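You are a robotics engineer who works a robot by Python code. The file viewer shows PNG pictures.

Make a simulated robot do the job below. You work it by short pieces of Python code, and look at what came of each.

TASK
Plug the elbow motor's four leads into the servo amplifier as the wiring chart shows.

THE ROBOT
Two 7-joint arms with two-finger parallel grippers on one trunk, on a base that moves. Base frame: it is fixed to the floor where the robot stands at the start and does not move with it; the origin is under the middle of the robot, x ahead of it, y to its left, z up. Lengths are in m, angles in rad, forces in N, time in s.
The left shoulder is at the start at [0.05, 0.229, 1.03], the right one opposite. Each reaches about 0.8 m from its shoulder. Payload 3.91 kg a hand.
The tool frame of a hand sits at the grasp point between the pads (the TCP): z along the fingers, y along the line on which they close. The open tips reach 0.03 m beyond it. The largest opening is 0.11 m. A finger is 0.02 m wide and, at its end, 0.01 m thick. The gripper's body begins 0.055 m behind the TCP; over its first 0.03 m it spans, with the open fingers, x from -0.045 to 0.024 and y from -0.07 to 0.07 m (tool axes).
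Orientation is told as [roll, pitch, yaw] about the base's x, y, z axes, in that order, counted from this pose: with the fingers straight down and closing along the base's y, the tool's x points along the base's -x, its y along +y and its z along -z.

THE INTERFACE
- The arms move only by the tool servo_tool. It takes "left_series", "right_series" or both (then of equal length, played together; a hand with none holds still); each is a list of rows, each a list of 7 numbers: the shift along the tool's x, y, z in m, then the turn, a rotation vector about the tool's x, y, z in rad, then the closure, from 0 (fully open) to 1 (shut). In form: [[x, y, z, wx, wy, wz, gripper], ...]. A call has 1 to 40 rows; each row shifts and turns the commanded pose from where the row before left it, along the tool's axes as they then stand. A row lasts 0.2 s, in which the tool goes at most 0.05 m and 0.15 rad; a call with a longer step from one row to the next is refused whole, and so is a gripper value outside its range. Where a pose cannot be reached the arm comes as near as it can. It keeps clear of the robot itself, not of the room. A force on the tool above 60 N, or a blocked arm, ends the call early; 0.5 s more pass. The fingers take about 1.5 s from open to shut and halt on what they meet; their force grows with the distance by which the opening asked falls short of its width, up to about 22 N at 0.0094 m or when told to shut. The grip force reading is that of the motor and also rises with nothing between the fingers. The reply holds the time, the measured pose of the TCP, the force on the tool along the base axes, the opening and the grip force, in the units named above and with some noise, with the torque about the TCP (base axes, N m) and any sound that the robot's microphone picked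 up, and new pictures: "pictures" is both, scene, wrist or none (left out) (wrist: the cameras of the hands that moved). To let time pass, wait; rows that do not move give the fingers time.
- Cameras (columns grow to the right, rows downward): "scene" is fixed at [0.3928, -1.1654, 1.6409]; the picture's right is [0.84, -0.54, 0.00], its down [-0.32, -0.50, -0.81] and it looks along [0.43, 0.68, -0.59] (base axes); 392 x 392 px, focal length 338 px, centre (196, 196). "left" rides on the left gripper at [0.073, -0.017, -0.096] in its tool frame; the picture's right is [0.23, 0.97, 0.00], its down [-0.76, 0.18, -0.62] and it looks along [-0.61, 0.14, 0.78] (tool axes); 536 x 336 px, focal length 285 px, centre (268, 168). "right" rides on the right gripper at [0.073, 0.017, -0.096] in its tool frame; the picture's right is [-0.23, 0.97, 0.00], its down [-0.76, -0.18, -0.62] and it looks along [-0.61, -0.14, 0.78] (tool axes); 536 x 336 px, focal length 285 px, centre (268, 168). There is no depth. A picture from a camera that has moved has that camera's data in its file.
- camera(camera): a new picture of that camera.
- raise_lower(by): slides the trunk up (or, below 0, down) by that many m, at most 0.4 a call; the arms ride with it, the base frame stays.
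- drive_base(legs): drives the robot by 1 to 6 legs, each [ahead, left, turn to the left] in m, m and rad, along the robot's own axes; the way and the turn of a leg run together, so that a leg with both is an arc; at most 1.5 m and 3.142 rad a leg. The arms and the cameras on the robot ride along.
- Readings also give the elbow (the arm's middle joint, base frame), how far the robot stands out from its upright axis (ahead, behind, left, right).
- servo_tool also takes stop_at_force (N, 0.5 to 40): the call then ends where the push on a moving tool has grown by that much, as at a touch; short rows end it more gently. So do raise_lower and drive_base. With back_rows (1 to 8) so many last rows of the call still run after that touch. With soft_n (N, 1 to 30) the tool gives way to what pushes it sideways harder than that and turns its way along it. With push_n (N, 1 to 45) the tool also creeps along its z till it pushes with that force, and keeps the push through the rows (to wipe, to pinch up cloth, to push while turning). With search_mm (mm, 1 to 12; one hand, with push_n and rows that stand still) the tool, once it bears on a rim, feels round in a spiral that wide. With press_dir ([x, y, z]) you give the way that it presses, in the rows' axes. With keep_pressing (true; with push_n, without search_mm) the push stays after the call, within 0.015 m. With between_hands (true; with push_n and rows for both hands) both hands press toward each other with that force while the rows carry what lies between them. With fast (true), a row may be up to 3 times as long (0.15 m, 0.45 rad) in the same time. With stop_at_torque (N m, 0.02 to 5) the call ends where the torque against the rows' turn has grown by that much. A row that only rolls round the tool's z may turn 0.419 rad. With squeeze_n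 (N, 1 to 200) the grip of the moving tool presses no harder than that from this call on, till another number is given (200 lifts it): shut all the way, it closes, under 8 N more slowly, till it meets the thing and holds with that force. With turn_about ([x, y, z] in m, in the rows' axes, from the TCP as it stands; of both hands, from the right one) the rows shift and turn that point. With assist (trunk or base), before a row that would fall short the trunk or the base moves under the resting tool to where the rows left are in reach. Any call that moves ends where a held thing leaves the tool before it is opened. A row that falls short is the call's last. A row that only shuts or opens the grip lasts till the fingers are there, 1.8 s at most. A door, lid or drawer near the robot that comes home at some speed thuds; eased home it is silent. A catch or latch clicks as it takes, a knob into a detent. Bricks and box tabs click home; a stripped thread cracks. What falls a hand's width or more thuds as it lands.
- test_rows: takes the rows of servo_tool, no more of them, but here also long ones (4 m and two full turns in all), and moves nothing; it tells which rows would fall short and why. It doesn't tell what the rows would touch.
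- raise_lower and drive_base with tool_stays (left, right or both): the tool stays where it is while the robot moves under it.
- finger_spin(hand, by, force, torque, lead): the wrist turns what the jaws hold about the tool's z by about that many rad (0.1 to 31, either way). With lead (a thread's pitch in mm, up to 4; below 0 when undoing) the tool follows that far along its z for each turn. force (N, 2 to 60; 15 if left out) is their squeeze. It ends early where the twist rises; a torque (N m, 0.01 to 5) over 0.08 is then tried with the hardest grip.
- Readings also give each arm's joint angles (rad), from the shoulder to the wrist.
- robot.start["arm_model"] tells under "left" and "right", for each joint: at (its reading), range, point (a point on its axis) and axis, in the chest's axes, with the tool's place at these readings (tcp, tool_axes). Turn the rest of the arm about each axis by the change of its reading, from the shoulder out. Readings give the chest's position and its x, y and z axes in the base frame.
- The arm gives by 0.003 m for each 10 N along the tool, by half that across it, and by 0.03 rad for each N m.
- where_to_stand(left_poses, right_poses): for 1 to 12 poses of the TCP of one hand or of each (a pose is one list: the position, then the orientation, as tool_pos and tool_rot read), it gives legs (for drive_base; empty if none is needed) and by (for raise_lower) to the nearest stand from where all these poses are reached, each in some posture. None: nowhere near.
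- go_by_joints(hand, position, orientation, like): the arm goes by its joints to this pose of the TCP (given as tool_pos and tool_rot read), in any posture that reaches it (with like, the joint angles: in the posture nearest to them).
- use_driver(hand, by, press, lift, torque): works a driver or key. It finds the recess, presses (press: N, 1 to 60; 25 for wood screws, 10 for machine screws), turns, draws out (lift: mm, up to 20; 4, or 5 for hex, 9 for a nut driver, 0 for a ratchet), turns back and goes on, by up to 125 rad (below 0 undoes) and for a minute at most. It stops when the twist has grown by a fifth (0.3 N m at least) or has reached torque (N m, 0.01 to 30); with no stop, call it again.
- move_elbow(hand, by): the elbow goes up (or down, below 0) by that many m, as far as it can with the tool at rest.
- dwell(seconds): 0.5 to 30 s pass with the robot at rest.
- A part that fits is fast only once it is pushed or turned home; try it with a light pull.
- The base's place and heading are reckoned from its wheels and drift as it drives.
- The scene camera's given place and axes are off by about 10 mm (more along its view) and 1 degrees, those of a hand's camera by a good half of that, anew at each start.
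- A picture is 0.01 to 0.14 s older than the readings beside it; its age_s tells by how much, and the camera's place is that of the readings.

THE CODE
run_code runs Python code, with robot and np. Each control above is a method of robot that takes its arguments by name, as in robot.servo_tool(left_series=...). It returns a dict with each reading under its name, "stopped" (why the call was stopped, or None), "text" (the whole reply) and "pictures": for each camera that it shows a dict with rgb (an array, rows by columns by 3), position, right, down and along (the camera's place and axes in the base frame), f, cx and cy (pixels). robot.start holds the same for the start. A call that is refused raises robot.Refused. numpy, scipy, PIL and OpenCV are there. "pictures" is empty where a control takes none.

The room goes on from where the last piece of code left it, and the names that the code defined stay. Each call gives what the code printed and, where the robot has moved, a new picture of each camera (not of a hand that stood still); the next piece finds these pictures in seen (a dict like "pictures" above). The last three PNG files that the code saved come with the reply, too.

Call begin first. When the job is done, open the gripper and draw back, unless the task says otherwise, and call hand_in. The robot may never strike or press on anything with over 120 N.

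Request:
begin()

```text
The code runs in /workdir/runs/start0.
time_s: 0.0
left_tool_pos: [0.5097, 0.2247, 1.0743]
left_tool_rot: [-0.001, 0.001, 0.002]
left_ft_force: [-0.1, -0.4, -0.6]
left_torque: [0.0, -0.01, 0.0]
left_grip_width: 0.11
left_finger_force: 0.1
left_joint angles: [1.972, 0.609, -1.449, 1.264, -1.344, 1.998, -2.416]
left_elbow: [0.2931, 0.3905, 1.1373]
right_tool_pos: [0.3247, -0.1357, 1.1229]
right_tool_rot: [0.001, 0.0, -0.001]
right_ft_force: [0.1, 0.0, -0.6]
right_torque: [0.03, -0.01, 0.0]
right_grip_width: 0.1101
right_finger_force: 0.0
right_joint angles: [2.129, 0.632, -1.271, 1.824, -0.915, 2.011, -1.724]
right_elbow: [0.2678, -0.3973, 1.1731]
trunk travel left (down, up): [-0.25, 0.253]
robot x, y, heading: [0.0022, -0.0013, 0.002]
stands out: [0.557, 0.295, 0.456, 0.463]
chest position: [-0.0004, -0.0009, 1.0297]
chest axes: [[1.0, 0.0, 0.0], [0.0, 1.0, 0.0], [0.0, 0.0, 1.0]]
at 0 s; pictures: scene, right, left
```

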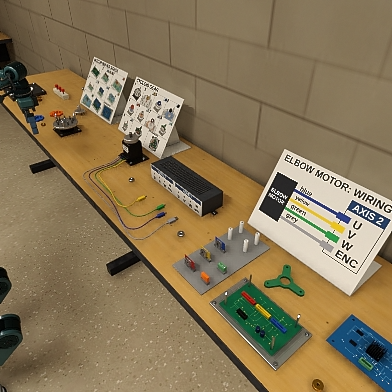

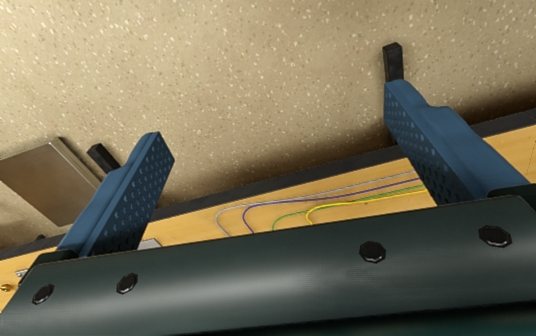

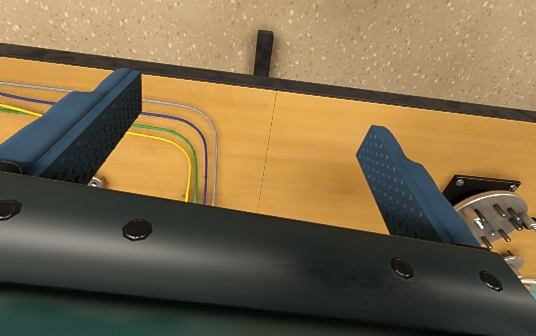

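```python
import cv2, json
from PIL import Image
print(robot.start.keys())
print(robot.start['arm_model'])
for k,v in robot.start['pictures'].items():
    print(k,{a:b for a,b in v.items() if a!='rgb'})
im=robot.start['pictures']['scene']['rgb']
Image.fromarray(im).resize((1176,1176),Image.LANCZOS).save('s.png')
Image.fromarray(im[120:270,70:240]).resize((1190,1050),Image.LANCZOS).save('s2.png')
Image.fromarray(im[140:300,240:392]).resize((912,960),Image.LANCZOS).save('s3.png')
```

```text
dict_keys(['stopped', 'text', 'time_s', 'left_tool_pos', 'left_tool_rot', 'left_ft_force', 'left_torque', 'left_grip_width', 'left_finger_force', 'left_joint angles', 'left_elbow', 'right_tool_pos', 'right_tool_rot', 'right_ft_force', 'right_torque', 'right_grip_width', 'right_finger_force', 'right_joint angles', 'right_elbow', 'trunk travel left (down, up)', 'robot x, y, heading', 'stands out', 'chest position', 'chest axes', 'pictures', 'arm_model'])
{'left': {'at': [1.97257, 0.60825, -1.44915, 1.26397, -1.34408, 1.99823, -2.41519], 'range': [[-1.15192, 2.96706], [-0.40143, 2.56563], [-2.56563, 2.56563], [0.03491, 2.51327], [-2.86234, 2.86234], [-2.00713, 2.00713], [-3.00197, 3.00197]], 'point': [[0.05, 0.1646, 0.0], [0.05, 0.229, 0.0], [0.1202, 0.2821, 0.0298], [0.2936, 0.3899, 0.1061], [0.3705, 0.3477, 0.1501], [0.5093, 0.2245, 0.2347], [0.5094, 0.2245, 0.1797]], 'axis': [[0.0, -1.0, 0.0], [-0.391, 0.0, 0.9204], [-0.7553, -0.5715, -0.3208], [0.4519, -0.0996, -0.8865], [-0.6806, 0.6039, -0.4149], [0.6635, 0.7482, 0.0006], [-0.0007, -0.0002, 1.0]], 'slides': [False, False, False, False, False, False, False], 'tcp': [0.5095, 0.2246, 0.0447], 'tool_axes': [[-1.0, -0.001, -0.0007], [-0.001, 1.0, 0.0002], [0.0007, 0.0002, -1.0]]}, 'right': {'at': [2.12913, 0.63146, -1.26973, 1.82474, -0.91455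, 2.00992, -1.72456], 'range': [[-1.15192, 2.96706], [-0.40143, 2.56563], [-2.56563, 2.56563], [0.03491, 2.51327], [-2.86234, 2.86234], [-2.00713, 2.00713], [-3.00197, 3.00197]], 'point': [[0.05, -0.1646, 0.0], [0.05, -0.229, 0.0], [0.1137, -0.2839, 0.0398], [0.2686, -0.3966, 0.1435], [0.2968, -0.3183, 0.1954], [0.3252, -0.1358, 0.2821], [0.3252, -0.1358, 0.2271]], 'axis': [[0.0, -1.0, 0.0], [0.5297, 0.0, -0.8482], [0.6846, -0.5904, 0.4276], [-0.6544, -0.2393, 0.7173], [0.1389, 0.8944, 0.4251], [-0.9882, 0.1533, 0.0003], [-0.0003, 0.0, -1.0]], 'slides': [False, False, False, False, False, False, False], 'tcp': [0.3251, -0.1358, 0.0921], 'tool_axes': [[-1.0, 0.0002, 0.0003], [0.0002, 1.0, 0.0], [-0.0003, 0.0, -1.0]]}}
scene {'position': array([ 0.3928, -1.1654,  1.6409]), 'right': array([ 0.844 , -0.5363,  0.    ]), 'down': array([-0.3167, -0.4985, -0.8069]), 'along': array([ 0.4328,  0.6811, -0.5906]), 'f': 337.8, 'cx': 196.0, 'cy': 196.0, 'age_s': 0.064}
right {'position': array([ 0.2527, -0.12  ,  1.2178]), 'right': array([ 2.276e-01,  9.737e-01, -6.000e-04]), 'down': array([ 0.7615, -0.1776,  0.6234]), 'along': array([ 0.607 , -0.1423, -0.7819]), 'f': 285.2, 'cx': 268.0, 'cy': 168.0, 'age_s': 0.046}
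left {'position': array([0.4372, 0.2075, 1.1697]), 'right': array([-2.297e-01,  9.732e-01,  3.000e-04]), 'down': array([0.7615, 0.1795, 0.6229]), 'along': array([ 0.6061,  0.1433, -0.7823]), 'f': 285.2, 'cx': 268.0, 'cy': 168.0, 'age_s': 0.05}
at 0 s; pictures: s.png, s2.png, s3.png
```

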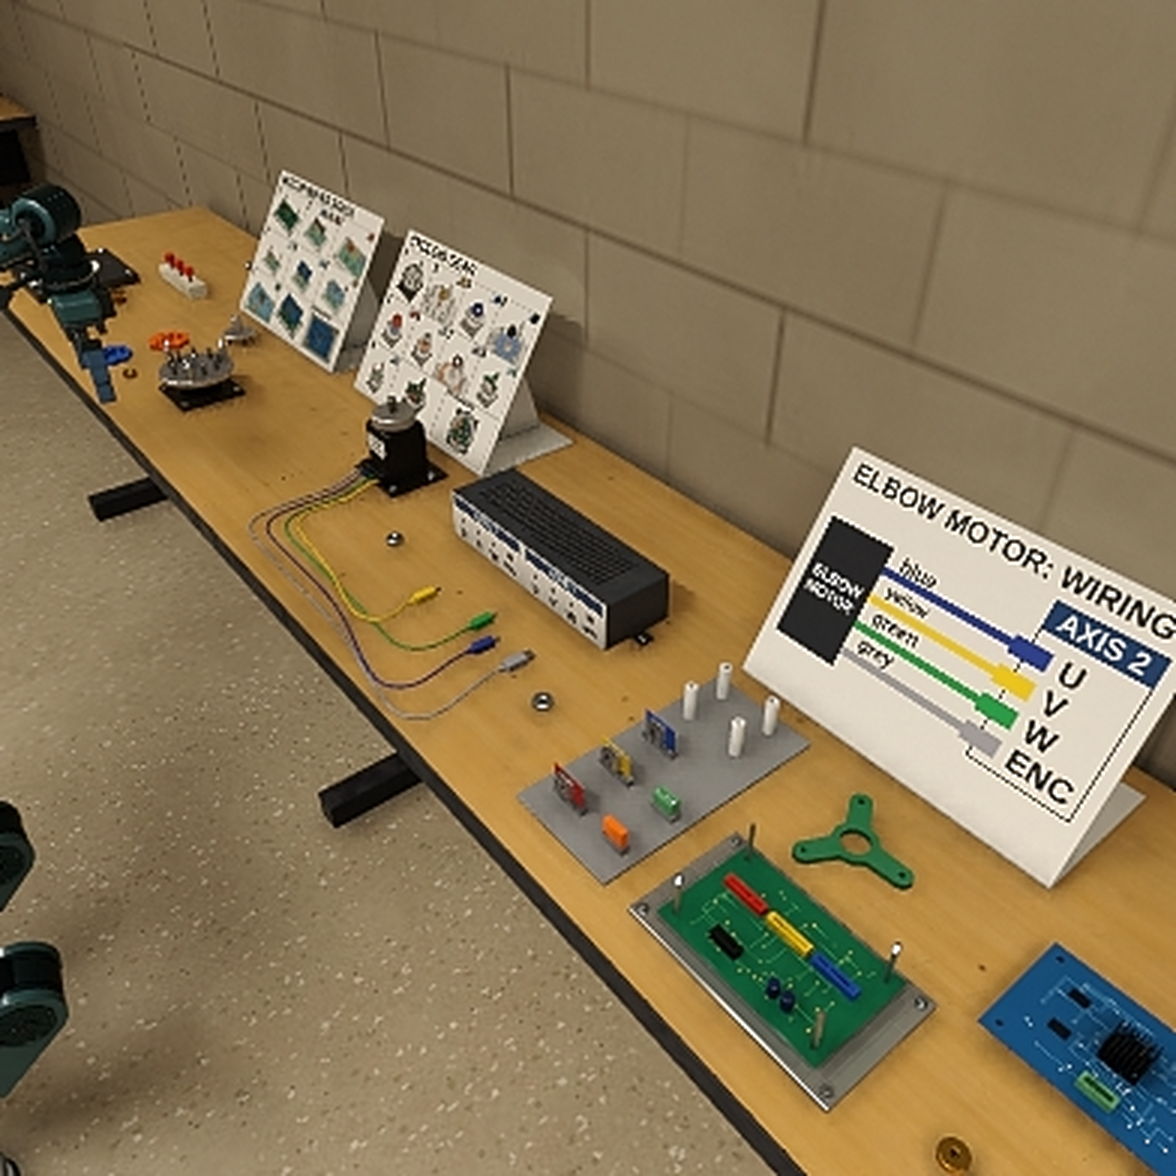

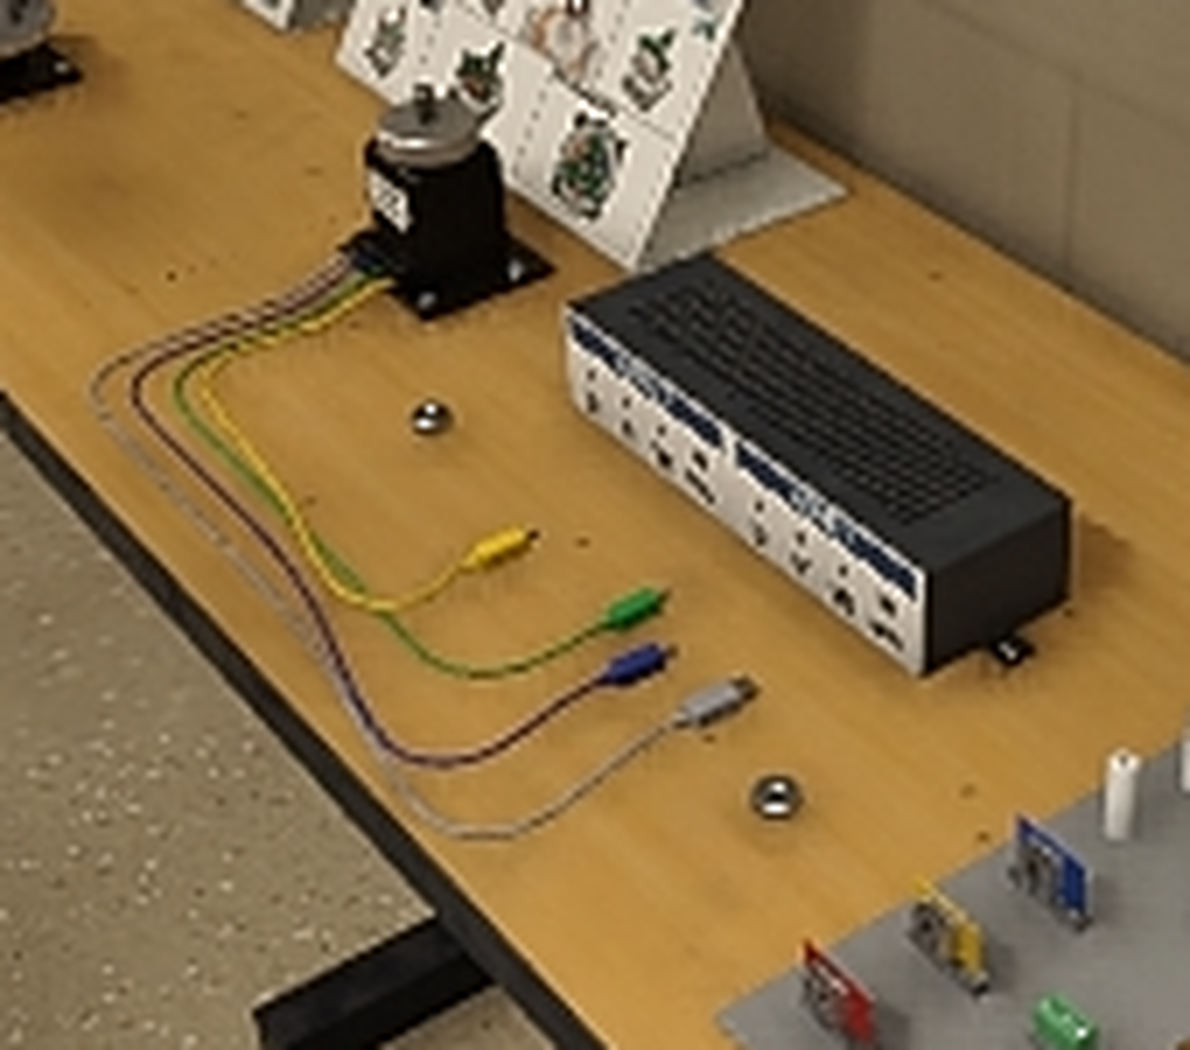

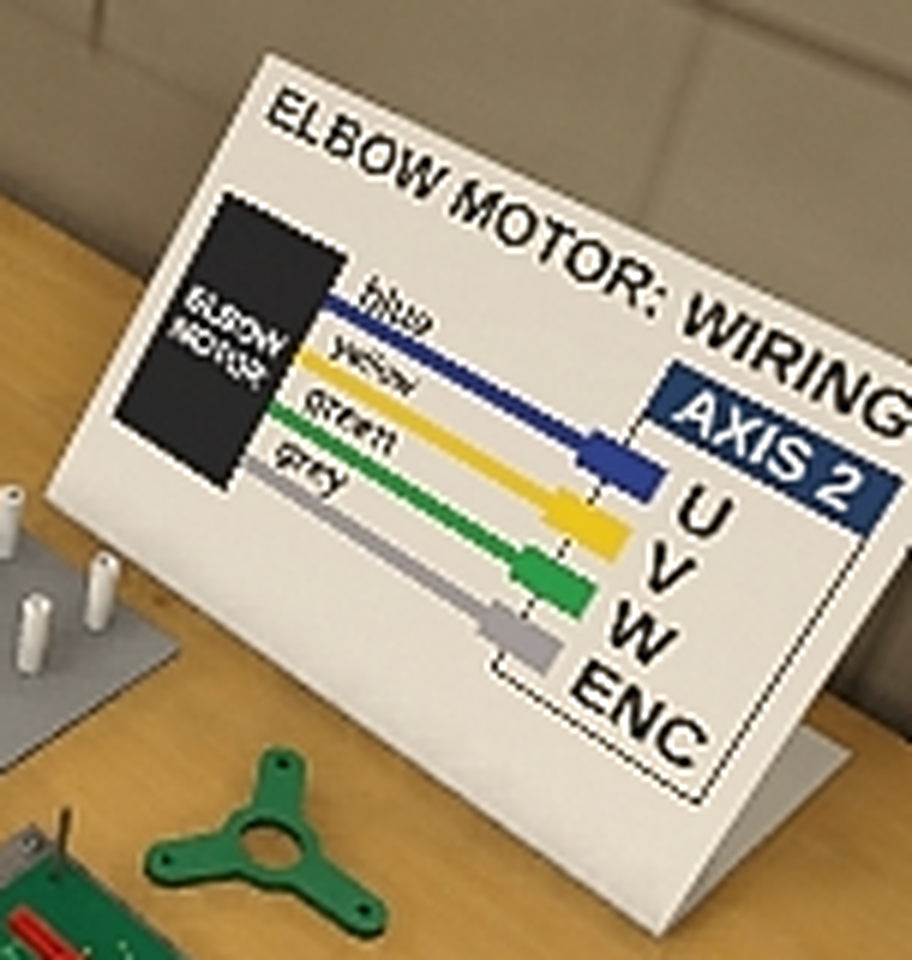

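```python
from scipy.spatial.transform import Rotation as Rot
R0=np.diag([-1.,1,-1])
def rpy2R(r): return Rot.from_euler('xyz',r).as_matrix()@R0
def R2rpy(R): return Rot.from_matrix(R@R0.T).as_euler('xyz')
def ray(p,u,v):
    d=np.array(p['along'])+np.array(p['right'])*(u-p['cx'])/p['f']+np.array(p['down'])*(v-p['cy'])/p['f']
    return np.array(p['position']),d/np.linalg.norm(d)
def onz(p,u,v,z):
    o,d=ray(p,u,v); return o+d*(z-o[2])/d[2]
def proj(p,X):
    d=np.array(X)-p['position']; z=d@p['along']
    return np.array([p['cx']+p['f']*(d@p['right'])/z,p['cy']+p['f']*(d@p['down'])/z])
def tri(obs):
    A=np.zeros((3,3));b=np.zeros(3)
    for p,u,v in obs:
        o,d=ray(p,u,v);M=np.eye(3)-np.outer(d,d);A+=M;b+=M@o
    X=np.linalg.solve(A,b)
    return X,[np.round(proj(p,X)-[u,v],1) for p,u,v in obs]
np.set_printoptions(precision=4,suppress=True,linewidth=160)
P0=robot.start['pictures']
S=P0['scene']
for z in [0.7,0.75,0.8,0.85,0.9]:
    print(z,'edge scene',onz(S,170/3,490/3,z),onz(S,780/3,1170/3,z),'L',onz(P0['left'],276,90,z),onz(P0['left'],20,58,z),'R',onz(P0['right'],270,192,z))
    print('   bend',onz(S,250/3,525/3,z),onz(P0['left'],208,115,z))
```

```text
0.7 edge scene [0.6044 0.5794 0.7   ] [ 0.7595 -0.9037  0.7   ] L [0.6302 0.2674 0.7   ] [ 0.6724 -0.1471  0.7   ] R [ 0.7302 -0.2268  0.7   ]
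   bend [0.6905 0.3858 0.7   ] [0.7054 0.1579 0.7   ]
0.75 edge scene [0.5932 0.4867 0.75  ] [ 0.74   -0.9176  0.75  ] L [0.6096 0.261  0.75  ] [ 0.6473 -0.1094  0.75  ] R [ 0.6841 -0.2165  0.75  ]
   bend [0.6747 0.3033 0.75  ] [0.6769 0.1632 0.75  ]
0.8 edge scene [0.582 0.394 0.8  ] [ 0.7206 -0.9315  0.8   ] L [0.5891 0.2547 0.8   ] [ 0.6223 -0.0716  0.8   ] R [ 0.638  -0.2062  0.8   ]
   bend [0.6589 0.2209 0.8   ] [0.6483 0.1685 0.8   ]
0.85 edge scene [0.5707 0.3013 0.85  ] [ 0.7011 -0.9454  0.85  ] L [0.5685 0.2483 0.85  ] [ 0.5973 -0.0339  0.85  ] R [ 0.5919 -0.1958  0.85  ]
   bend [0.643  0.1385 0.85  ] [0.6198 0.1738 0.85  ]
0.9 edge scene [0.5595 0.2085 0.9   ] [ 0.6816 -0.9593  0.9   ] L [0.548  0.2419 0.9   ] [0.5722 0.0039 0.9   ] R [ 0.5458 -0.1855  0.9   ]
   bend [0.6272 0.056  0.9   ] [0.5912 0.179  0.9   ]
at 0 s; pictures: none, as the robot has not moved
```

```python
z=0.825
for n,(u,v) in dict(yellow=(424,596),green=(482,621),blue=(484,645),grey=(516,661),ampFR=(606,650),ampFL=(455,535),ampBR=(668,620),motor=(372,478),nut1=(394,539),nut2=(542,702),plate=(518,798),plate2=(730,680),chartL=(745,668),chartR=(1050,886)).items():
    print(n,onz(S,u/3,v/3,z))
print(robot.start['text'])
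```

```text
yellow [ 0.7942 -0.1213  0.825 ]
green [ 0.8348 -0.2118  0.825 ]
blue [ 0.8141 -0.257   0.825 ]
grey [ 0.833 -0.306  0.825]
ampFR [ 0.939  -0.3481  0.825 ]
ampFL [ 0.8966 -0.0086  0.825 ]
ampBR [ 1.041  -0.3403  0.825 ]
motor [0.8588 0.2125 0.825 ]
nut1 [0.8167 0.0296 0.825 ]
nut2 [ 0.8225 -0.3878  0.825 ]
plate [ 0.7254 -0.5034  0.825 ]
plate2 [ 1.0347 -0.4763  0.825 ]
chartL [ 1.0644 -0.4688  0.825 ]
chartR [ 1.1068 -0.8796  0.825 ]
time_s: 0.0
left_tool_pos: [0.5097, 0.2247, 1.0743]
left_tool_rot: [-0.001, 0.001, 0.002]
left_ft_force: [-0.1, -0.4, -0.6]
left_torque: [0.0, -0.01, 0.0]
left_grip_width: 0.11
left_finger_force: 0.1
left_joint angles: [1.972, 0.609, -1.449, 1.264, -1.344, 1.998, -2.416]
left_elbow: [0.2931, 0.3905, 1.1373]
right_tool_pos: [0.3247, -0.1357, 1.1229]
right_tool_rot: [0.001, 0.0, -0.001]
right_ft_force: [0.1, 0.0, -0.6]
right_torque: [0.03, -0.01, 0.0]
right_grip_width: 0.1101
right_finger_force: 0.0
right_joint angles: [2.129, 0.632, -1.271, 1.824, -0.915, 2.011, -1.724]
right_elbow: [0.2678, -0.3973, 1.1731]
trunk travel left (down, up): [-0.25, 0.253]
robot x, y, heading: [0.0022, -0.0013, 0.002]
stands out: [0.557, 0.295, 0.456, 0.463]
chest position: [-0.0004, -0.0009, 1.0297]
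chest axes: [[1.0, 0.0, 0.0], [0.0, 1.0, 0.0], [0.0, 0.0, 1.0]]
at 0 s; pictures: none, as the robot has not moved
```

```python
print('foot',onz(S,325/3,805/3,0.04),onz(S,92/3,500/3,0.04), onz(P0['left'],265,32,0.04),onz(P0['right'],392,44,0.04),onz(P0['right'],95,148,0.04))
print(robot.where_to_stand(right_poses=[[0.8,-0.12,0.84,0,-0.3,0.12],[0.83,-0.31,0.84,0,-0.3,0.12],[0.9,-0.3,0.87,0,-0.3,0.12]]))
print(rpy2R([0,-0.3,0.12]))
```

```text
foot [0.6989 0.331  0.04  ] [0.538  1.8697 0.04  ] [0.694  0.2572 0.04  ] [0.6719 0.2806 0.04  ] [ 0.8458 -1.1483  0.04  ]
{'stopped': None, 'text': 'legs: [[0.3, -0.075, 0.0]]\nby: 0.0', 'legs': [[0.3, -0.075, 0.0]], 'by': 0.0, 'pictures': {}}
[[-0.9485 -0.1197  0.2934]
 [-0.1144  0.9928  0.0354]
 [-0.2955  0.     -0.9553]]
at 0 s; pictures: scene
```

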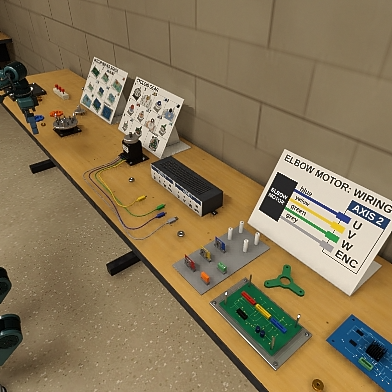

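```python
r=robot.raise_lower(by=0.10)
r=robot.drive_base(legs=[[0.0,-0.13,0.0],[0,0,0.11],[0.26,0,0]])
print(r['text'])
```

```text
time_s: 6.0
left_tool_pos: [0.7396, 0.1812, 1.1749]
left_tool_rot: [-0.001, -0.001, 0.112]
left_ft_force: [0.6, -0.5, -0.3]
left_torque: [0.03, -0.02, -0.02]
left_grip_width: 0.11
left_finger_force: 0.1
left_joint angles: [1.974, 0.607, -1.45, 1.262, -1.344, 1.998, -2.417]
left_elbow: [0.5062, 0.3212, 1.2337]
right_tool_pos: [0.5955, -0.1986, 1.2218]
right_tool_rot: [-0.001, -0.001, 0.11]
right_ft_force: [-0.5, 0.4, -0.6]
right_torque: [0.02, -0.04, 0.01]
right_grip_width: 0.1101
right_finger_force: 0.0
right_joint angles: [2.129, 0.63, -1.269, 1.824, -0.915, 2.012, -1.724]
right_elbow: [0.5699, -0.4616, 1.2732]
trunk travel left (down, up): [-0.349, 0.154]
robot x, y, heading: [0.2559, -0.0985, 0.111]
stands out: [0.557, 0.295, 0.455, 0.462]
chest position: [0.2577, -0.0983, 1.1288]
chest axes: [[0.9939, 0.1101, 0.0003], [-0.1101, 0.9939, 0.0], [-0.0003, 0.0, 1.0]]
at 6 s; pictures: scene, right, left
```

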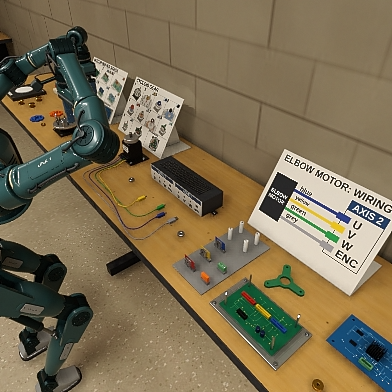

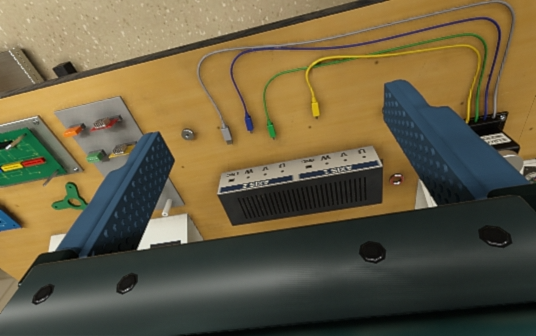

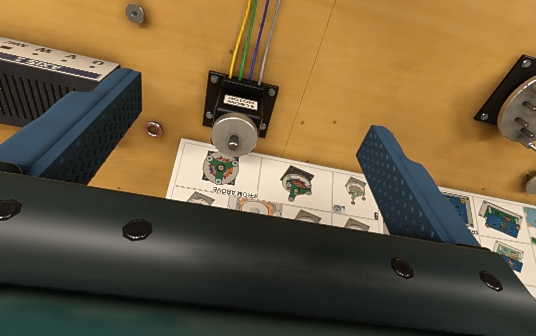

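```python
ST={'r':r}
G={'left':0.0,'right':0.0}
def upd(r):
    ST['r']=r; return r
def pose(h,r=None):
    r=r or ST['r']
    return np.array(r[h+'_tool_pos']),rpy2R(r[h+'_tool_rot'])
def mkrows(p0,Ra,p1,Rb,g,step=0.03,astep=0.1,n=None):
    rv=Rot.from_matrix(Ra.T@Rb).as_rotvec()
    d=np.array(p1)-p0
    if n is None: n=int(max(1,np.ceil(np.linalg.norm(d)/step),np.ceil(np.linalg.norm(rv)/astep)))
    rows=[];Rc=Ra.copy()
    for i in range(n):
        rows.append([*map(float,Rc.T@d/n),*map(float,rv/n),float(g)])
        Rc=Rc@Rot.from_rotvec(rv/n).as_matrix()
    return rows
def brief(h,r=None):
    r=r or ST['r']
    print(h,'t',r['time_s'],'pos',r[h+'_tool_pos'],'rot',r[h+'_tool_rot'],'F',r[h+'_ft_force'],'T',r[h+'_torque'],'w',r[h+'_grip_width'],'ff',r[h+'_finger_force'],'stop',r['stopped'])
    extra=[l for l in r['text'].split('\n') if not any(l.startswith(k) for k in ('time_s','left_','right_','trunk travel','robot x','stands out','chest '))]
    if extra: print('   ',extra)
def goto(h,p=None,rpy=None,g=None,step=0.03,astep=0.1,hold=0,quiet=False,**kw):
    p0,Ra=pose(h)
    if g is not None: G[h]=g
    p1=p0 if p is None else np.array(p,float)
    Rb=Ra if rpy is None else (rpy2R(rpy) if np.ndim(rpy)==1 else rpy)
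    rows=mkrows(p0,Ra,p1,Rb,G[h],step,astep)+[[0,0,0,0,0,0,G[h]]]*hold
    r=upd(robot.servo_tool(**{h+'_series':rows},**kw))
    if not quiet: brief(h)
    return r
def cam(h):
    r=robot.camera(camera=h); return r['pictures'][h]
def show(p,name,box=None,s=2,rot=True,grid=None):
    im=p['rgb']
    if box is None: box=(0,0,im.shape[1],im.shape[0])
    x0,y0,x1,y1=box
    c=cv2.resize(np.ascontiguousarray(im[y0:y1,x0:x1]),None,fx=s,fy=s,interpolation=cv2.INTER_CUBIC)
    if rot: c=np.ascontiguousarray(c[::-1,::-1])
    if grid:
        H,W=c.shape[:2]
        for u in range((x0//grid+1)*grid,x1,grid):
            X=int((u-x0+0.5)*s); X=W-X if rot else X
            cv2.line(c,(X,0),(X,10),(255,0,0),1);cv2.putText(c,str(u),(X-12,22),0,0.4,(255,0,0),1)
        for v in range((y0//grid+1)*grid,y1,grid):
            Y=int((v-y0+0.5)*s); Y=H-Y if rot else Y
            cv2.line(c,(0,Y),(10,Y),(255,0,0),1);cv2.putText(c,str(v),(12,Y+4),0,0.4,(255,0,0),1)
    Image.fromarray(c).save(name)
PA=seen['right']
show(PA,'a.png',(180,0,420,240),5)
for n,(u,v) in dict(grey=(226,133),blue=(249,123),green=(271,130),yellow=(315,109),ampFR=(220,174),ampFL=(372,146)).items(): print(n,onz(PA,u,v,0.825))
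```

```text
grey [ 0.8103 -0.3084  0.825 ]
blue [ 0.7932 -0.2588  0.825 ]
green [ 0.8141 -0.2178  0.825 ]
yellow [ 0.7783 -0.1298  0.825 ]
ampFR [ 0.9139 -0.3441  0.825 ]
ampFL [ 0.8772 -0.0134  0.825 ]
at 6 s; pictures: a.png
```

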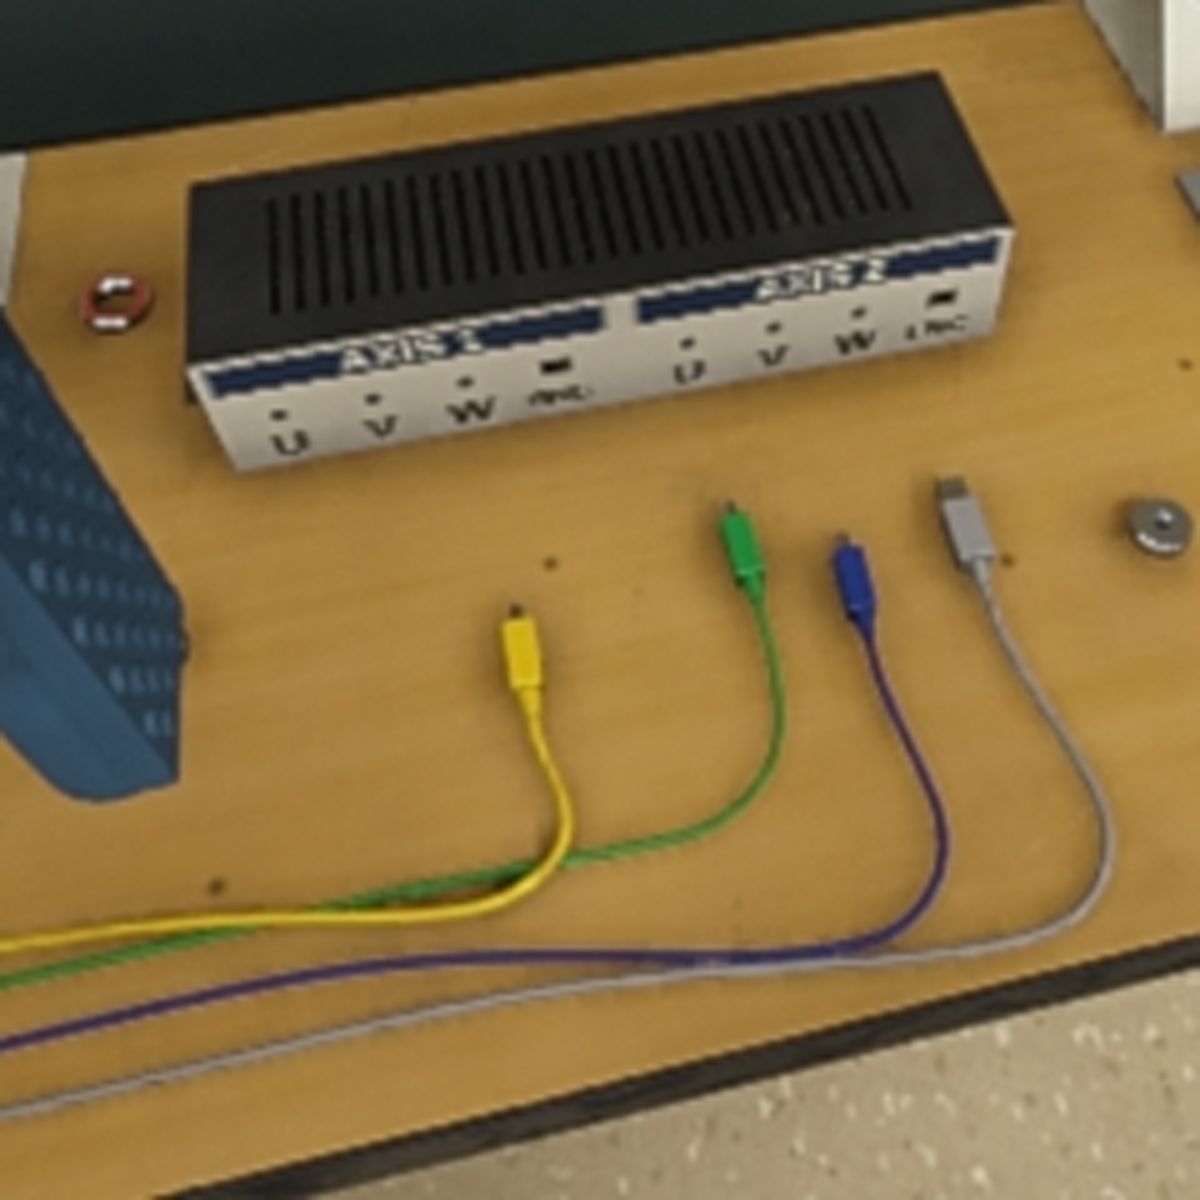

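```python
VIEWS=[]
def snap(h='right',tag=''):
    r=upd(robot.dwell(seconds=0.5))
    p=cam(h); p=dict(p); p['tp'],p['tR']=pose(h); p['tag']=tag; p['h']=h
    VIEWS.append(p); return p
goto('right',[0.76,-0.25,1.02],[0,0,0.11])
p=snap(); show(p,'a.png')
goto('right',[0.80,-0.25,0.93],[0,-0.2,0.11])
p=snap(); show(p,'b.png')
print(ST['r']['text'])
```

```text
right t 8.3 pos [0.7593, -0.2482, 1.0222] rot [0.002, 0.001, 0.113] F [-0.1, 0.0, -0.2] T [0.01, 0.02, 0.02] w 0.1101 ff 0.0 stop None
    ["right joints allow a turn about the tool's z of: [5.411, -0.698]"]
right t 10.2 pos [0.7999, -0.2509, 0.9282] rot [-0.004, -0.197, 0.11] F [-0.2, -0.7, 1.3] T [0.0, -0.02, -0.01] w 0.1101 ff 0.0 stop None
    ["right joints allow a turn about the tool's z of: [5.236, -0.698]"]
time_s: 10.7
left_tool_pos: [0.7396, 0.1816, 1.1754]
left_tool_rot: [-0.001, 0.001, 0.112]
left_ft_force: [1.1, 0.5, -0.2]
left_mean force: [-0.17, 0.21, 0.3]
left_torque: [-0.02, -0.02, -0.02]
left_grip_width: 0.11
left_finger_force: 0.1
left_joint angles: [1.97, 0.609, -1.45, 1.267, -1.344, 1.995, -2.416]
left_elbow: [0.5056, 0.3221, 1.2344]
right_tool_pos: [0.7998, -0.251, 0.9284]
right_tool_rot: [-0.004, -0.197, 0.11]
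right_ft_force: [-0.2, 0.2, 0.3]
right_mean force: [-0.28, 0.17, -0.24]
right_torque: [-0.01, -0.01, 0.04]
right_grip_width: 0.1101
right_finger_force: 0.2
right_joint angles: [1.684, 0.773, -1.775, 1.686, -1.665, 1.319, -2.211]
right_elbow: [0.5871, -0.4968, 1.1538]
trunk travel left (down, up): [-0.349, 0.154]
robot x, y, heading: [0.2562, -0.0984, 0.111]
stands out: [0.558, 0.295, 0.456, 0.499]
chest position: [0.2565, -0.0988, 1.1305]
chest axes: [[0.9939, 0.1101, 0.0], [-0.1101, 0.9939, 0.0], [0.0, 0.0, 1.0]]
at 11 s; pictures: scene, right, a.png, b.png
```

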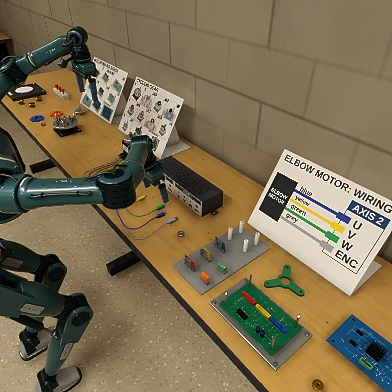

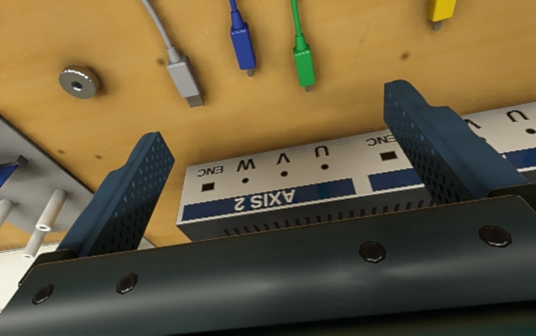

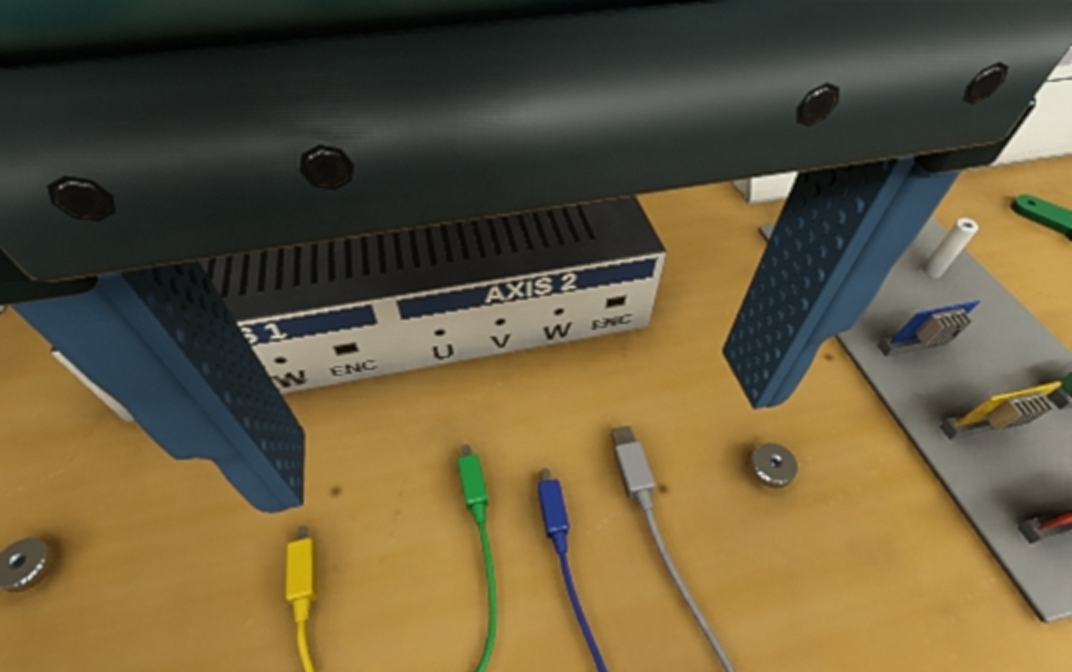

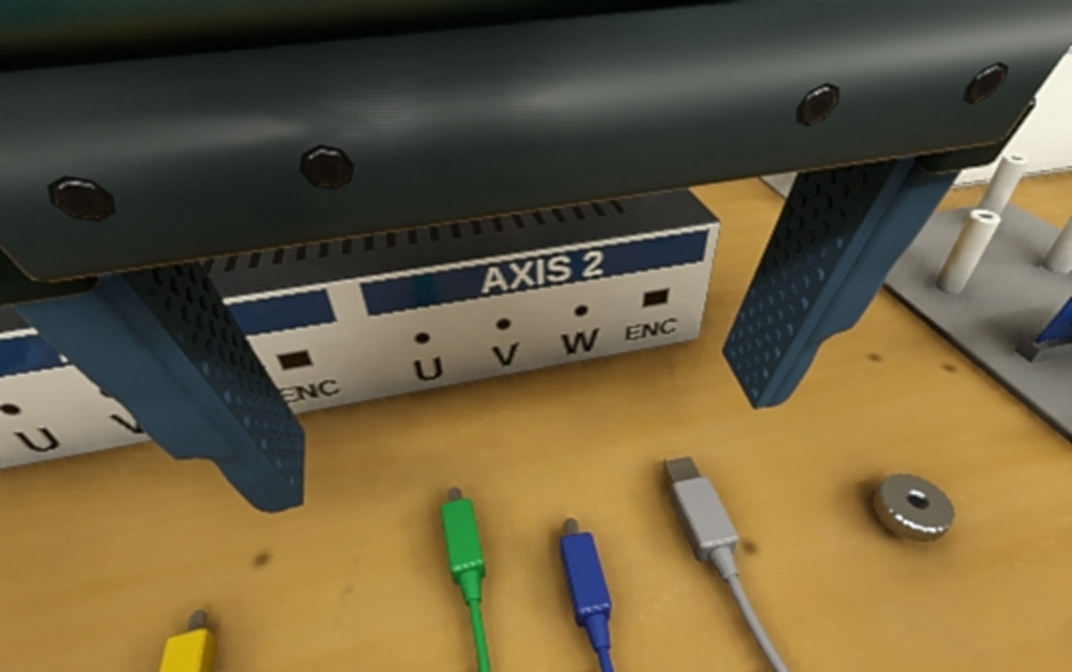

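```python
for pos,rpy in [([0.80,-0.22,0.93],[0,-0.2,-0.35]),([0.80,-0.28,0.94],[0,-0.2,0.55]),([0.82,-0.26,0.94],[0.3,-0.1,0.11]),([0.82,-0.26,0.94],[-0.3,-0.1,0.11]),([0.80,-0.27,0.91],[0,-0.5,0.11]),([0.84,-0.26,0.95],[0,0.15,0.11]),([0.845,-0.26,0.90],[0,-0.25,0.11])]:
    goto('right',pos,rpy)
    snap()
def sheet(ps,name,cols=3):
    ims=[p['rgb'] for p in ps]
    while len(ims)%cols: ims.append(np.zeros_like(ims[0]))
    Image.fromarray(np.vstack([np.hstack(ims[i:i+cols]) for i in range(0,len(ims),cols)])).save(name)
sheet(VIEWS,'a.png')
```

```text
right t 12.2 pos [0.7995, -0.22, 0.9297] rot [0.0, -0.2, -0.347] F [-0.1, -0.7, 1.4] T [0.01, -0.03, 0.0] w 0.1101 ff 0.1 stop None
    ["right joints allow a turn about the tool's z of: [4.712, -1.222]"]
right t 14.8 pos [0.8015, -0.2784, 0.9403] rot [0.006, -0.205, 0.545] F [-0.1, -0.4, 0.2] T [0.0, -0.02, -0.02] w 0.1101 ff 0.1 stop None
    ["right joints allow a turn about the tool's z of: [5.76, -0.175]"]
right t 16.7 pos [0.818, -0.2602, 0.9404] rot [0.296, -0.101, 0.115] F [0.0, -0.4, 0.0] T [0.02, 0.02, -0.06] w 0.1101 ff 0.0 stop None
    ["right joints allow a turn about the tool's z of: [5.76, -0.349]"]
right t 18.9 pos [0.8211, -0.2594, 0.9401] rot [-0.305, -0.096, 0.115] F [0.5, 0.1, -0.2] T [0.0, 0.02, -0.03] w 0.1101 ff 0.1 stop None
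    ["right joints allow a turn about the tool's z of: [5.236, -0.698]"]
right t 20.9 pos [0.7999, -0.2712, 0.91] rot [0.0, -0.497, 0.108] F [-0.6, 0.5, -0.1] T [0.0, -0.04, 0.0] w 0.1101 ff 0.1 stop None
    ["right joints allow a turn about the tool's z of: [5.236, -1.047]"]
right t 23.3 pos [0.8395, -0.2601, 0.9479] rot [-0.004, 0.15, 0.114] F [0.1, 0.1, -0.9] T [-0.01, -0.01, -0.02] w 0.1101 ff 0.1 stop None
    ["right joints allow a turn about the tool's z of: [5.76, -0.349]"]
right t 25.0 pos [0.8467, -0.2604, 0.9021] rot [0.002, -0.254, 0.112] F [0.4, -0.1, 0.1] T [0.02, 0.03, -0.01] w 0.1101 ff 0.0 stop None
    ["right joints allow a turn about the tool's z of: [5.236, -0.698]"]
at 25 s; pictures: scene, right, a.png
```

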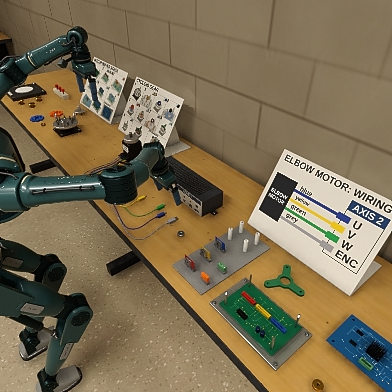

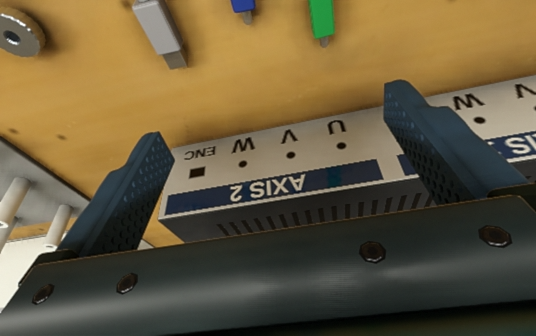

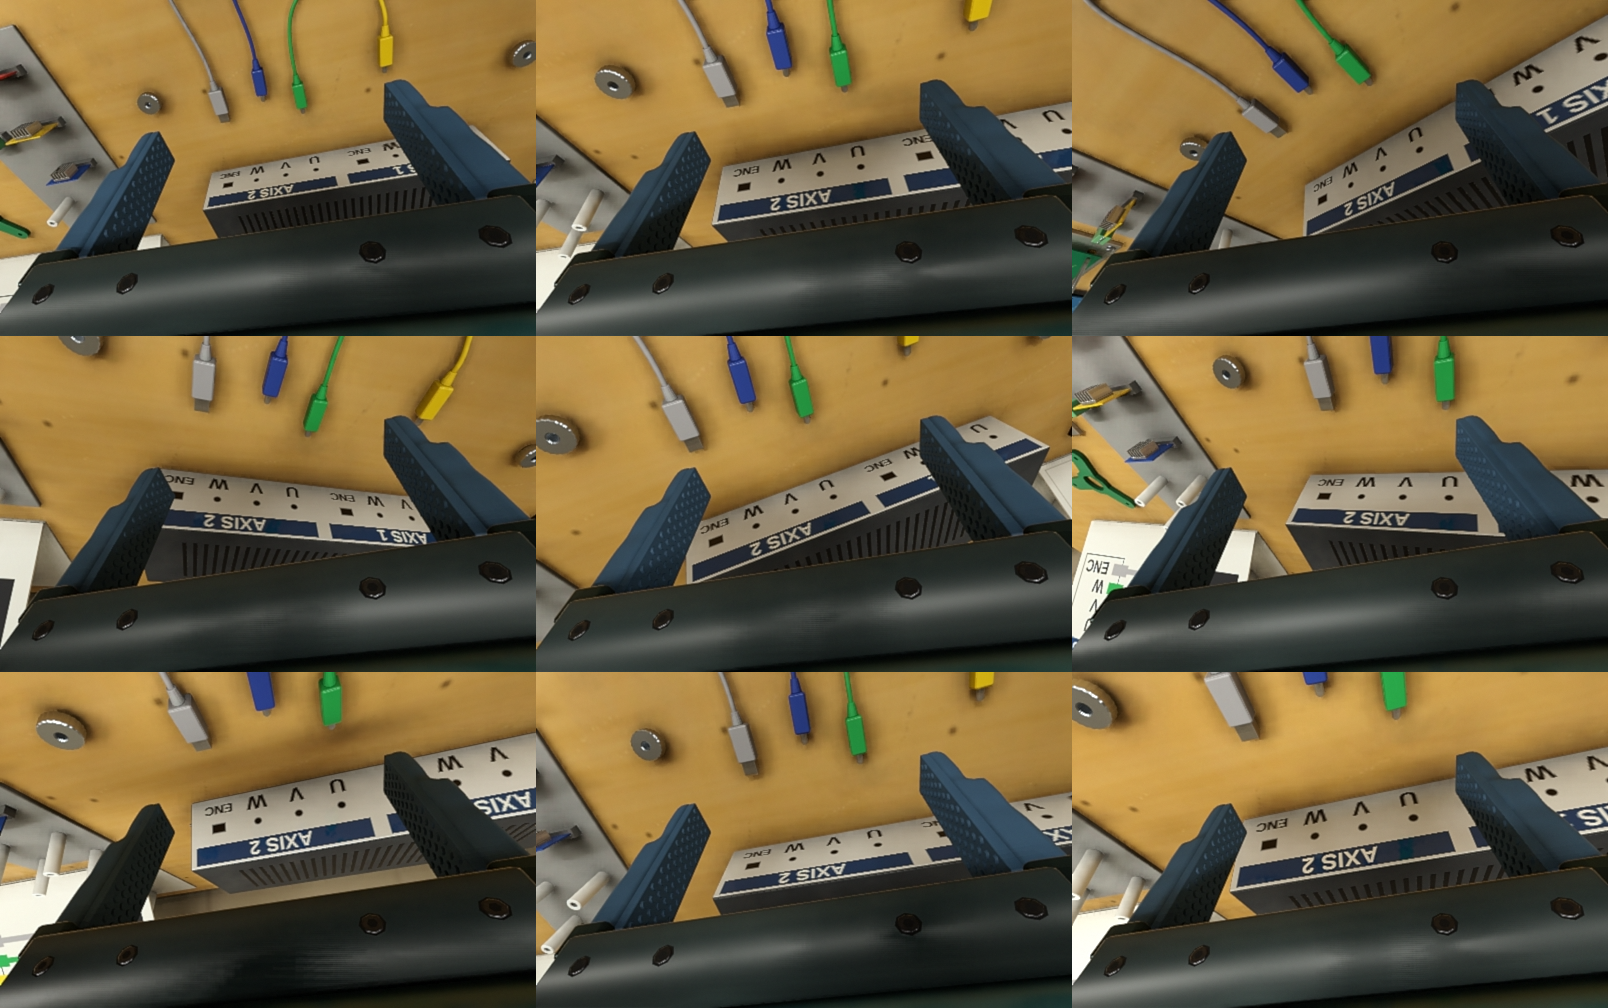

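```python
from scipy.optimize import least_squares
from scipy import ndimage as ndi
def blob(p,uv,rad=7,minc=25):
    g=p['rgb'].astype(float).mean(2)
    u,v=int(round(uv[0])),int(round(uv[1]))
    R=rad+6
    if u-R<0 or v-R<0 or u+R>=g.shape[1] or v+R>=g.shape[0]: return None
    w=g[v-R:v+R+1,u-R:u+R+1]
    bg=np.percentile(w,70)
    ws=ndi.gaussian_filter(w,1.0)
    yy,xx=np.mgrid[-R:R+1,-R:R+1]
    wm=np.where(xx**2+yy**2<=rad**2,ws+0.5*(xx**2+yy**2),1e9)
    k=np.unravel_index(wm.argmin(),w.shape)
    mn=ws[k]
    if bg-mn<minc: return None
    lab,_=ndi.label(ws<(bg+mn)/2)
    m=lab==lab[k]
    if m[0].any() or m[-1].any() or m[:,0].any() or m[:,-1].any(): return None
    m=ndi.binary_dilation(m,iterations=1)
    wt=np.clip(bg-w,0,bg-mn)*m
    return np.array([u+(wt*xx).sum()/wt.sum(),v+(wt*yy).sum()/wt.sum()])
init={'U':[(0,316,170),(1,325,167),(2,347,150),(8,341,146)],'V':[(0,286,175),(1,284,174),(2,310,168),(8,290,155)],'W':[(0,256,180),(1,245,181),(2,278,185),(8,243,164)],'E':[(0,228,185),(1,208,187),(2,250,199),(8,197,173)],
'E1':[(0,363,161),(1,389,156),(3,342,175)],'W1':[(2,466,89),(8,479,120),(3,374,178)],'sA':[(0,205,92),(1,161,62),(3,184,17)],'sB':[(0,368,91),(1,405,56),(3,376,76)],'sC':[(1,98,157),(8,61,137),(6,95,128)],'sD':[(1,61,152),(8,13,131),(6,50,117)]}
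PT={}
for k,l in init.items():
    X,e=tri([(VIEWS[i],u,v) for i,u,v in l]); PT[k]=X; print(k,X,e)
p=VIEWS[0]
print(p['tR'].T@(p['position']-p['tp']), p['tR'].T@np.array([p['right'],p['down'],p['along']]).T)
```

```text
U [ 0.9188 -0.207   0.8344] [array([-0.6, -0.3]), array([0.6, 0.5]), array([ 0.5, -0.2]), array([-0.3,  0.1])]
V [ 0.9228 -0.246   0.834 ] [array([-0.9, -0.3]), array([0.8, 0.1]), array([0.6, 0.3]), array([ 0. , -0.1])]
W [ 0.9262 -0.2847  0.835 ] [array([-0.2, -0.2]), array([0.9, 0.1]), array([0.2, 0.1]), array([-1.,  0.])]
E [ 0.9313 -0.3233  0.8341] [array([-0.4, -0.2]), array([0.8, 0.4]), array([0.3, 0.4]), array([-0.5, -0.8])]
E1 [ 0.9238 -0.1442  0.8221] [array([-0.2,  1.2]), array([-1. , -1.6]), array([1.1, 0.3])]
W1 [ 0.9149 -0.1072  0.8273] [array([ 0., -1.]), array([-5.7,  0.2]), array([2.8, 1.4])]
sA [ 0.8168 -0.3334  0.7921] [array([-1.4, -0.5]), array([ 1.5, -0.2]), array([0.5, 1.3])]
sB [ 0.8494 -0.1287  0.7572] [array([-1. , -4.7]), array([-5.4, -9.4]), array([ 0.2, 15. ])]
sC [ 0.9057 -0.4352  0.7998] [array([1.5, 0.2]), array([-0.2, -0.6]), array([-1.4,  0.5])]
sD [ 0.9106 -0.4899  0.7779] [array([ 0.7, -1. ]), array([ 3.5, -1.3]), array([-3.1,  2.9])]
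[ 0.073   0.0169 -0.0945] [[-0.2281 -0.7605 -0.608 ]
 [ 0.9736 -0.1773 -0.1434]
 [ 0.0013 -0.6247  0.7809]]
at 25 s; pictures: none, as the robot has not moved
```

```python
for p in VIEWS: print(p['tR'].T@(p['position']-p['tp']), p['age_s'])
PT['sB']=onz(VIEWS[1],405,56,0.795);PT['sD']=onz(VIEWS[1],61,152,0.795);PT['sC']=onz(VIEWS[1],98,157,0.795)
PT['E1']=PT['U']+(PT['U']-PT['E'])*0.53; PT['W1']=PT['E1']+(PT['U']-PT['V'])
def Rc(p): return np.array([p['right'],p['down'],p['along']]).T
CAL={'right':np.zeros(8),'left':np.zeros(8)}
def cproj(p,X,c=None):
    c=CAL[p['h']] if c is None else c
    R=Rc(p); o=p['position']+R@c[:3]; R=R@Rot.from_rotvec(c[3:6]).as_matrix()
    d=(np.array(X)-o)@R
    xy=d[...,:2]/d[...,2:3]
    xy=xy*(1+c[7]*(xy**2).sum(-1,keepdims=True))
    return xy*p['f']*(1+c[6])+[p['cx']-0.5,p['cy']-0.5]
def cray(p,u,v):
    c=CAL[p['h']]
    R=Rc(p); o=p['position']+R@c[:3]; R=R@Rot.from_rotvec(c[3:6]).as_matrix()
    xy0=(np.array([u,v])-[p['cx']-0.5,p['cy']-0.5])/(p['f']*(1+c[6])); xy=xy0.copy()
    for _ in range(8): xy=xy0/(1+c[7]*(xy@xy))
    d=R@np.array([*xy,1]); return o,d/np.linalg.norm(d)
def conz(p,u,v,z):
    o,d=cray(p,u,v); return o+d*(z-o[2])/d[2]
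def ctri(obs):
    A=np.zeros((3,3));b=np.zeros(3)
    for p,u,v in obs:
        o,d=cray(p,u,v);M=np.eye(3)-np.outer(d,d);A+=M;b+=M@o
    X=np.linalg.solve(A,b)
    return X,[np.round(cproj(p,X)-[u,v],1) for p,u,v in obs]
def fingermask(p,uv):
    u,v=np.round(uv).astype(int)
    w=p['rgb'][max(0,v-5):v+6,max(0,u-7):u+8].astype(float).reshape(-1,3)
    return (w[:,2]>w[:,0]+8).mean()>0.1 or np.percentile(w.mean(1),75)<60
def gather():
    O=[]
    for i,p in enumerate(VIEWS):
        for k,X in PT.items():
            uv=cproj(p,X)
            b=blob(p,uv,rad=6,minc=12 if k[0]=='s' else 30)
            if b is not None and np.linalg.norm(b-uv)<7 and not fingermask(p,b): O.append((i,k,b))
    return O
def bundle(O,fk=True):
    keys=list(PT)
    def res(x):
        c=x[:8].copy(); 
        P=dict(zip(keys,x[8:].reshape(-1,3)))
        r=np.concatenate([cproj(VIEWS[i],P[k],c)-b for i,k,b in O])
        return np.concatenate([r,c[:3]/0.006*0.5,c[3:6]/0.012*0.5,c[6:8]/(0.02 if fk else 1e-5)*0.5,(x[8:]-x0[8:])/0.1])
    x0=np.concatenate([CAL['right'],np.concatenate([PT[k] for k in keys])])
    s=least_squares(res,x0,loss='soft_l1',f_scale=0.7,x_scale=0.01)
    CAL['right']=s.x[:8]
    for k,X in zip(keys,s.x[8:].reshape(-1,3)): PT[k]=X
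    return s.fun[:2*len(O)].reshape(-1,2)
for it in range(2):
    O=gather(); e=bundle(O)
    print(len(O),'rms',np.sqrt((e**2).mean()),CAL['right'])
for k in PT: print(k,PT[k],sum(o[1]==k for o in O))
for i in range(len(VIEWS)): print(i,[(o[1],np.round(x,1).tolist()) for o,x in zip(O,e) if o[0]==i])
```

```text
[ 0.073   0.0169 -0.0945] 0.023
[ 0.0731  0.0155 -0.0955] 0.048
[ 0.0732  0.0165 -0.0962] 0.041
[ 0.075   0.0161 -0.0959] 0.036
[ 0.0729  0.0156 -0.0962] 0.045
[ 0.0737  0.0171 -0.0966] 0.038
[ 0.0738  0.0168 -0.0947] 0.047
[ 0.0725  0.0161 -0.0972] 0.025
[ 0.0742  0.0173 -0.095 ] 0.033
68 rms 0.5543727743384917 [-0.0011 -0.0001 -0.0022 -0.0029 -0.0022 -0.0074  0.0173  0.0139]
70 rms 0.5462217231449907 [-0.0009 -0.0001 -0.003  -0.0027 -0.0026 -0.0078  0.0198  0.017 ]
U [ 0.9196 -0.2091  0.8332] 9
V [ 0.924  -0.2478  0.8335] 9
W [ 0.9285 -0.2866  0.8336] 9
E [ 0.933  -0.3252  0.8338] 8
E1 [ 0.9139 -0.1512  0.8322] 4
W1 [ 0.9077 -0.1133  0.8336] 5
sA [ 0.8161 -0.3333  0.7986] 8
sB [ 0.8365 -0.1435  0.7968] 5
sC [ 0.9102 -0.4383  0.7991] 8
sD [ 0.8975 -0.4692  0.7998] 5
0 [('U', [-0.3, -0.3]), ('V', [-0.5, -0.3]), ('W', [-0.7, -0.2]), ('E', [-0.7, -0.1]), ('E1', [-0.2, -0.1]), ('W1', [-0.1, -0.5]), ('sA', [-1.1, -0.6]), ('sB', [-0.3, -0.7]), ('sD', [0.0, 0.1])]
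1 [('U', [0.7, 0.2]), ('V', [0.5, 0.3]), ('W', [0.4, 0.3]), ('E', [0.3, 0.4]), ('E1', [0.7, 0.2]), ('sA', [0.3, 0.2]), ('sB', [0.9, -0.3]), ('sC', [0.0, 0.5]), ('sD', [0.6, 0.6])]
2 [('U', [0.6, 0.1]), ('V', [0.5, 0.2]), ('W', [0.5, 0.3]), ('E', [0.4, 0.4]), ('W1', [0.4, 0.3]), ('sA', [1.1, 0.9]), ('sC', [0.5, 0.6])]
3 [('U', [0.1, 0.1]), ('V', [0.1, 0.1]), ('W', [0.0, 0.1]), ('E1', [-0.2, 0.2]), ('W1', [0.5, 0.2]), ('sA', [0.2, 0.1]), ('sC', [0.0, 0.2])]
4 [('U', [0.1, -0.5]), ('V', [0.1, -0.6]), ('W', [0.2, -0.6]), ('E', [0.3, -0.7]), ('E1', [-0.4, -0.2]), ('sA', [-0.1, -0.7]), ('sB', [0.0, -0.5]), ('sC', [0.2, -0.5])]
5 [('U', [-0.1, 0.3]), ('V', [-0.0, 0.4]), ('W', [0.2, 0.6]), ('E', [0.3, 0.7]), ('W1', [-0.1, -0.1]), ('sA', [0.1, 2.1]), ('sB', [-0.8, 0.6]), ('sC', [0.8, 1.2])]
6 [('U', [-0.5, 0.1]), ('V', [-0.7, 0.0]), ('W', [-0.8, 0.0]), ('E', [-1.0, -0.0]), ('sA', [-1.8, -0.1]), ('sC', [-1.0, -0.2]), ('sD', [-0.2, -0.1])]
7 [('U', [0.3, -0.1]), ('V', [0.4, -0.1]), ('W', [0.5, -0.2]), ('E', [0.6, -0.2]), ('sA', [0.5, -0.5]), ('sB', [0.3, 0.3]), ('sC', [0.4, -0.1]), ('sD', [0.9, 0.3])]
8 [('U', [-1.1, -0.2]), ('V', [-1.0, -0.2]), ('W', [-1.0, -0.3]), ('E', [-1.0, -0.3]), ('W1', [-0.3, -0.2]), ('sC', [-1.4, -0.5]), ('sD', [-1.1, -0.3])]
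at 25 s; pictures: none, as the robot has not moved
```

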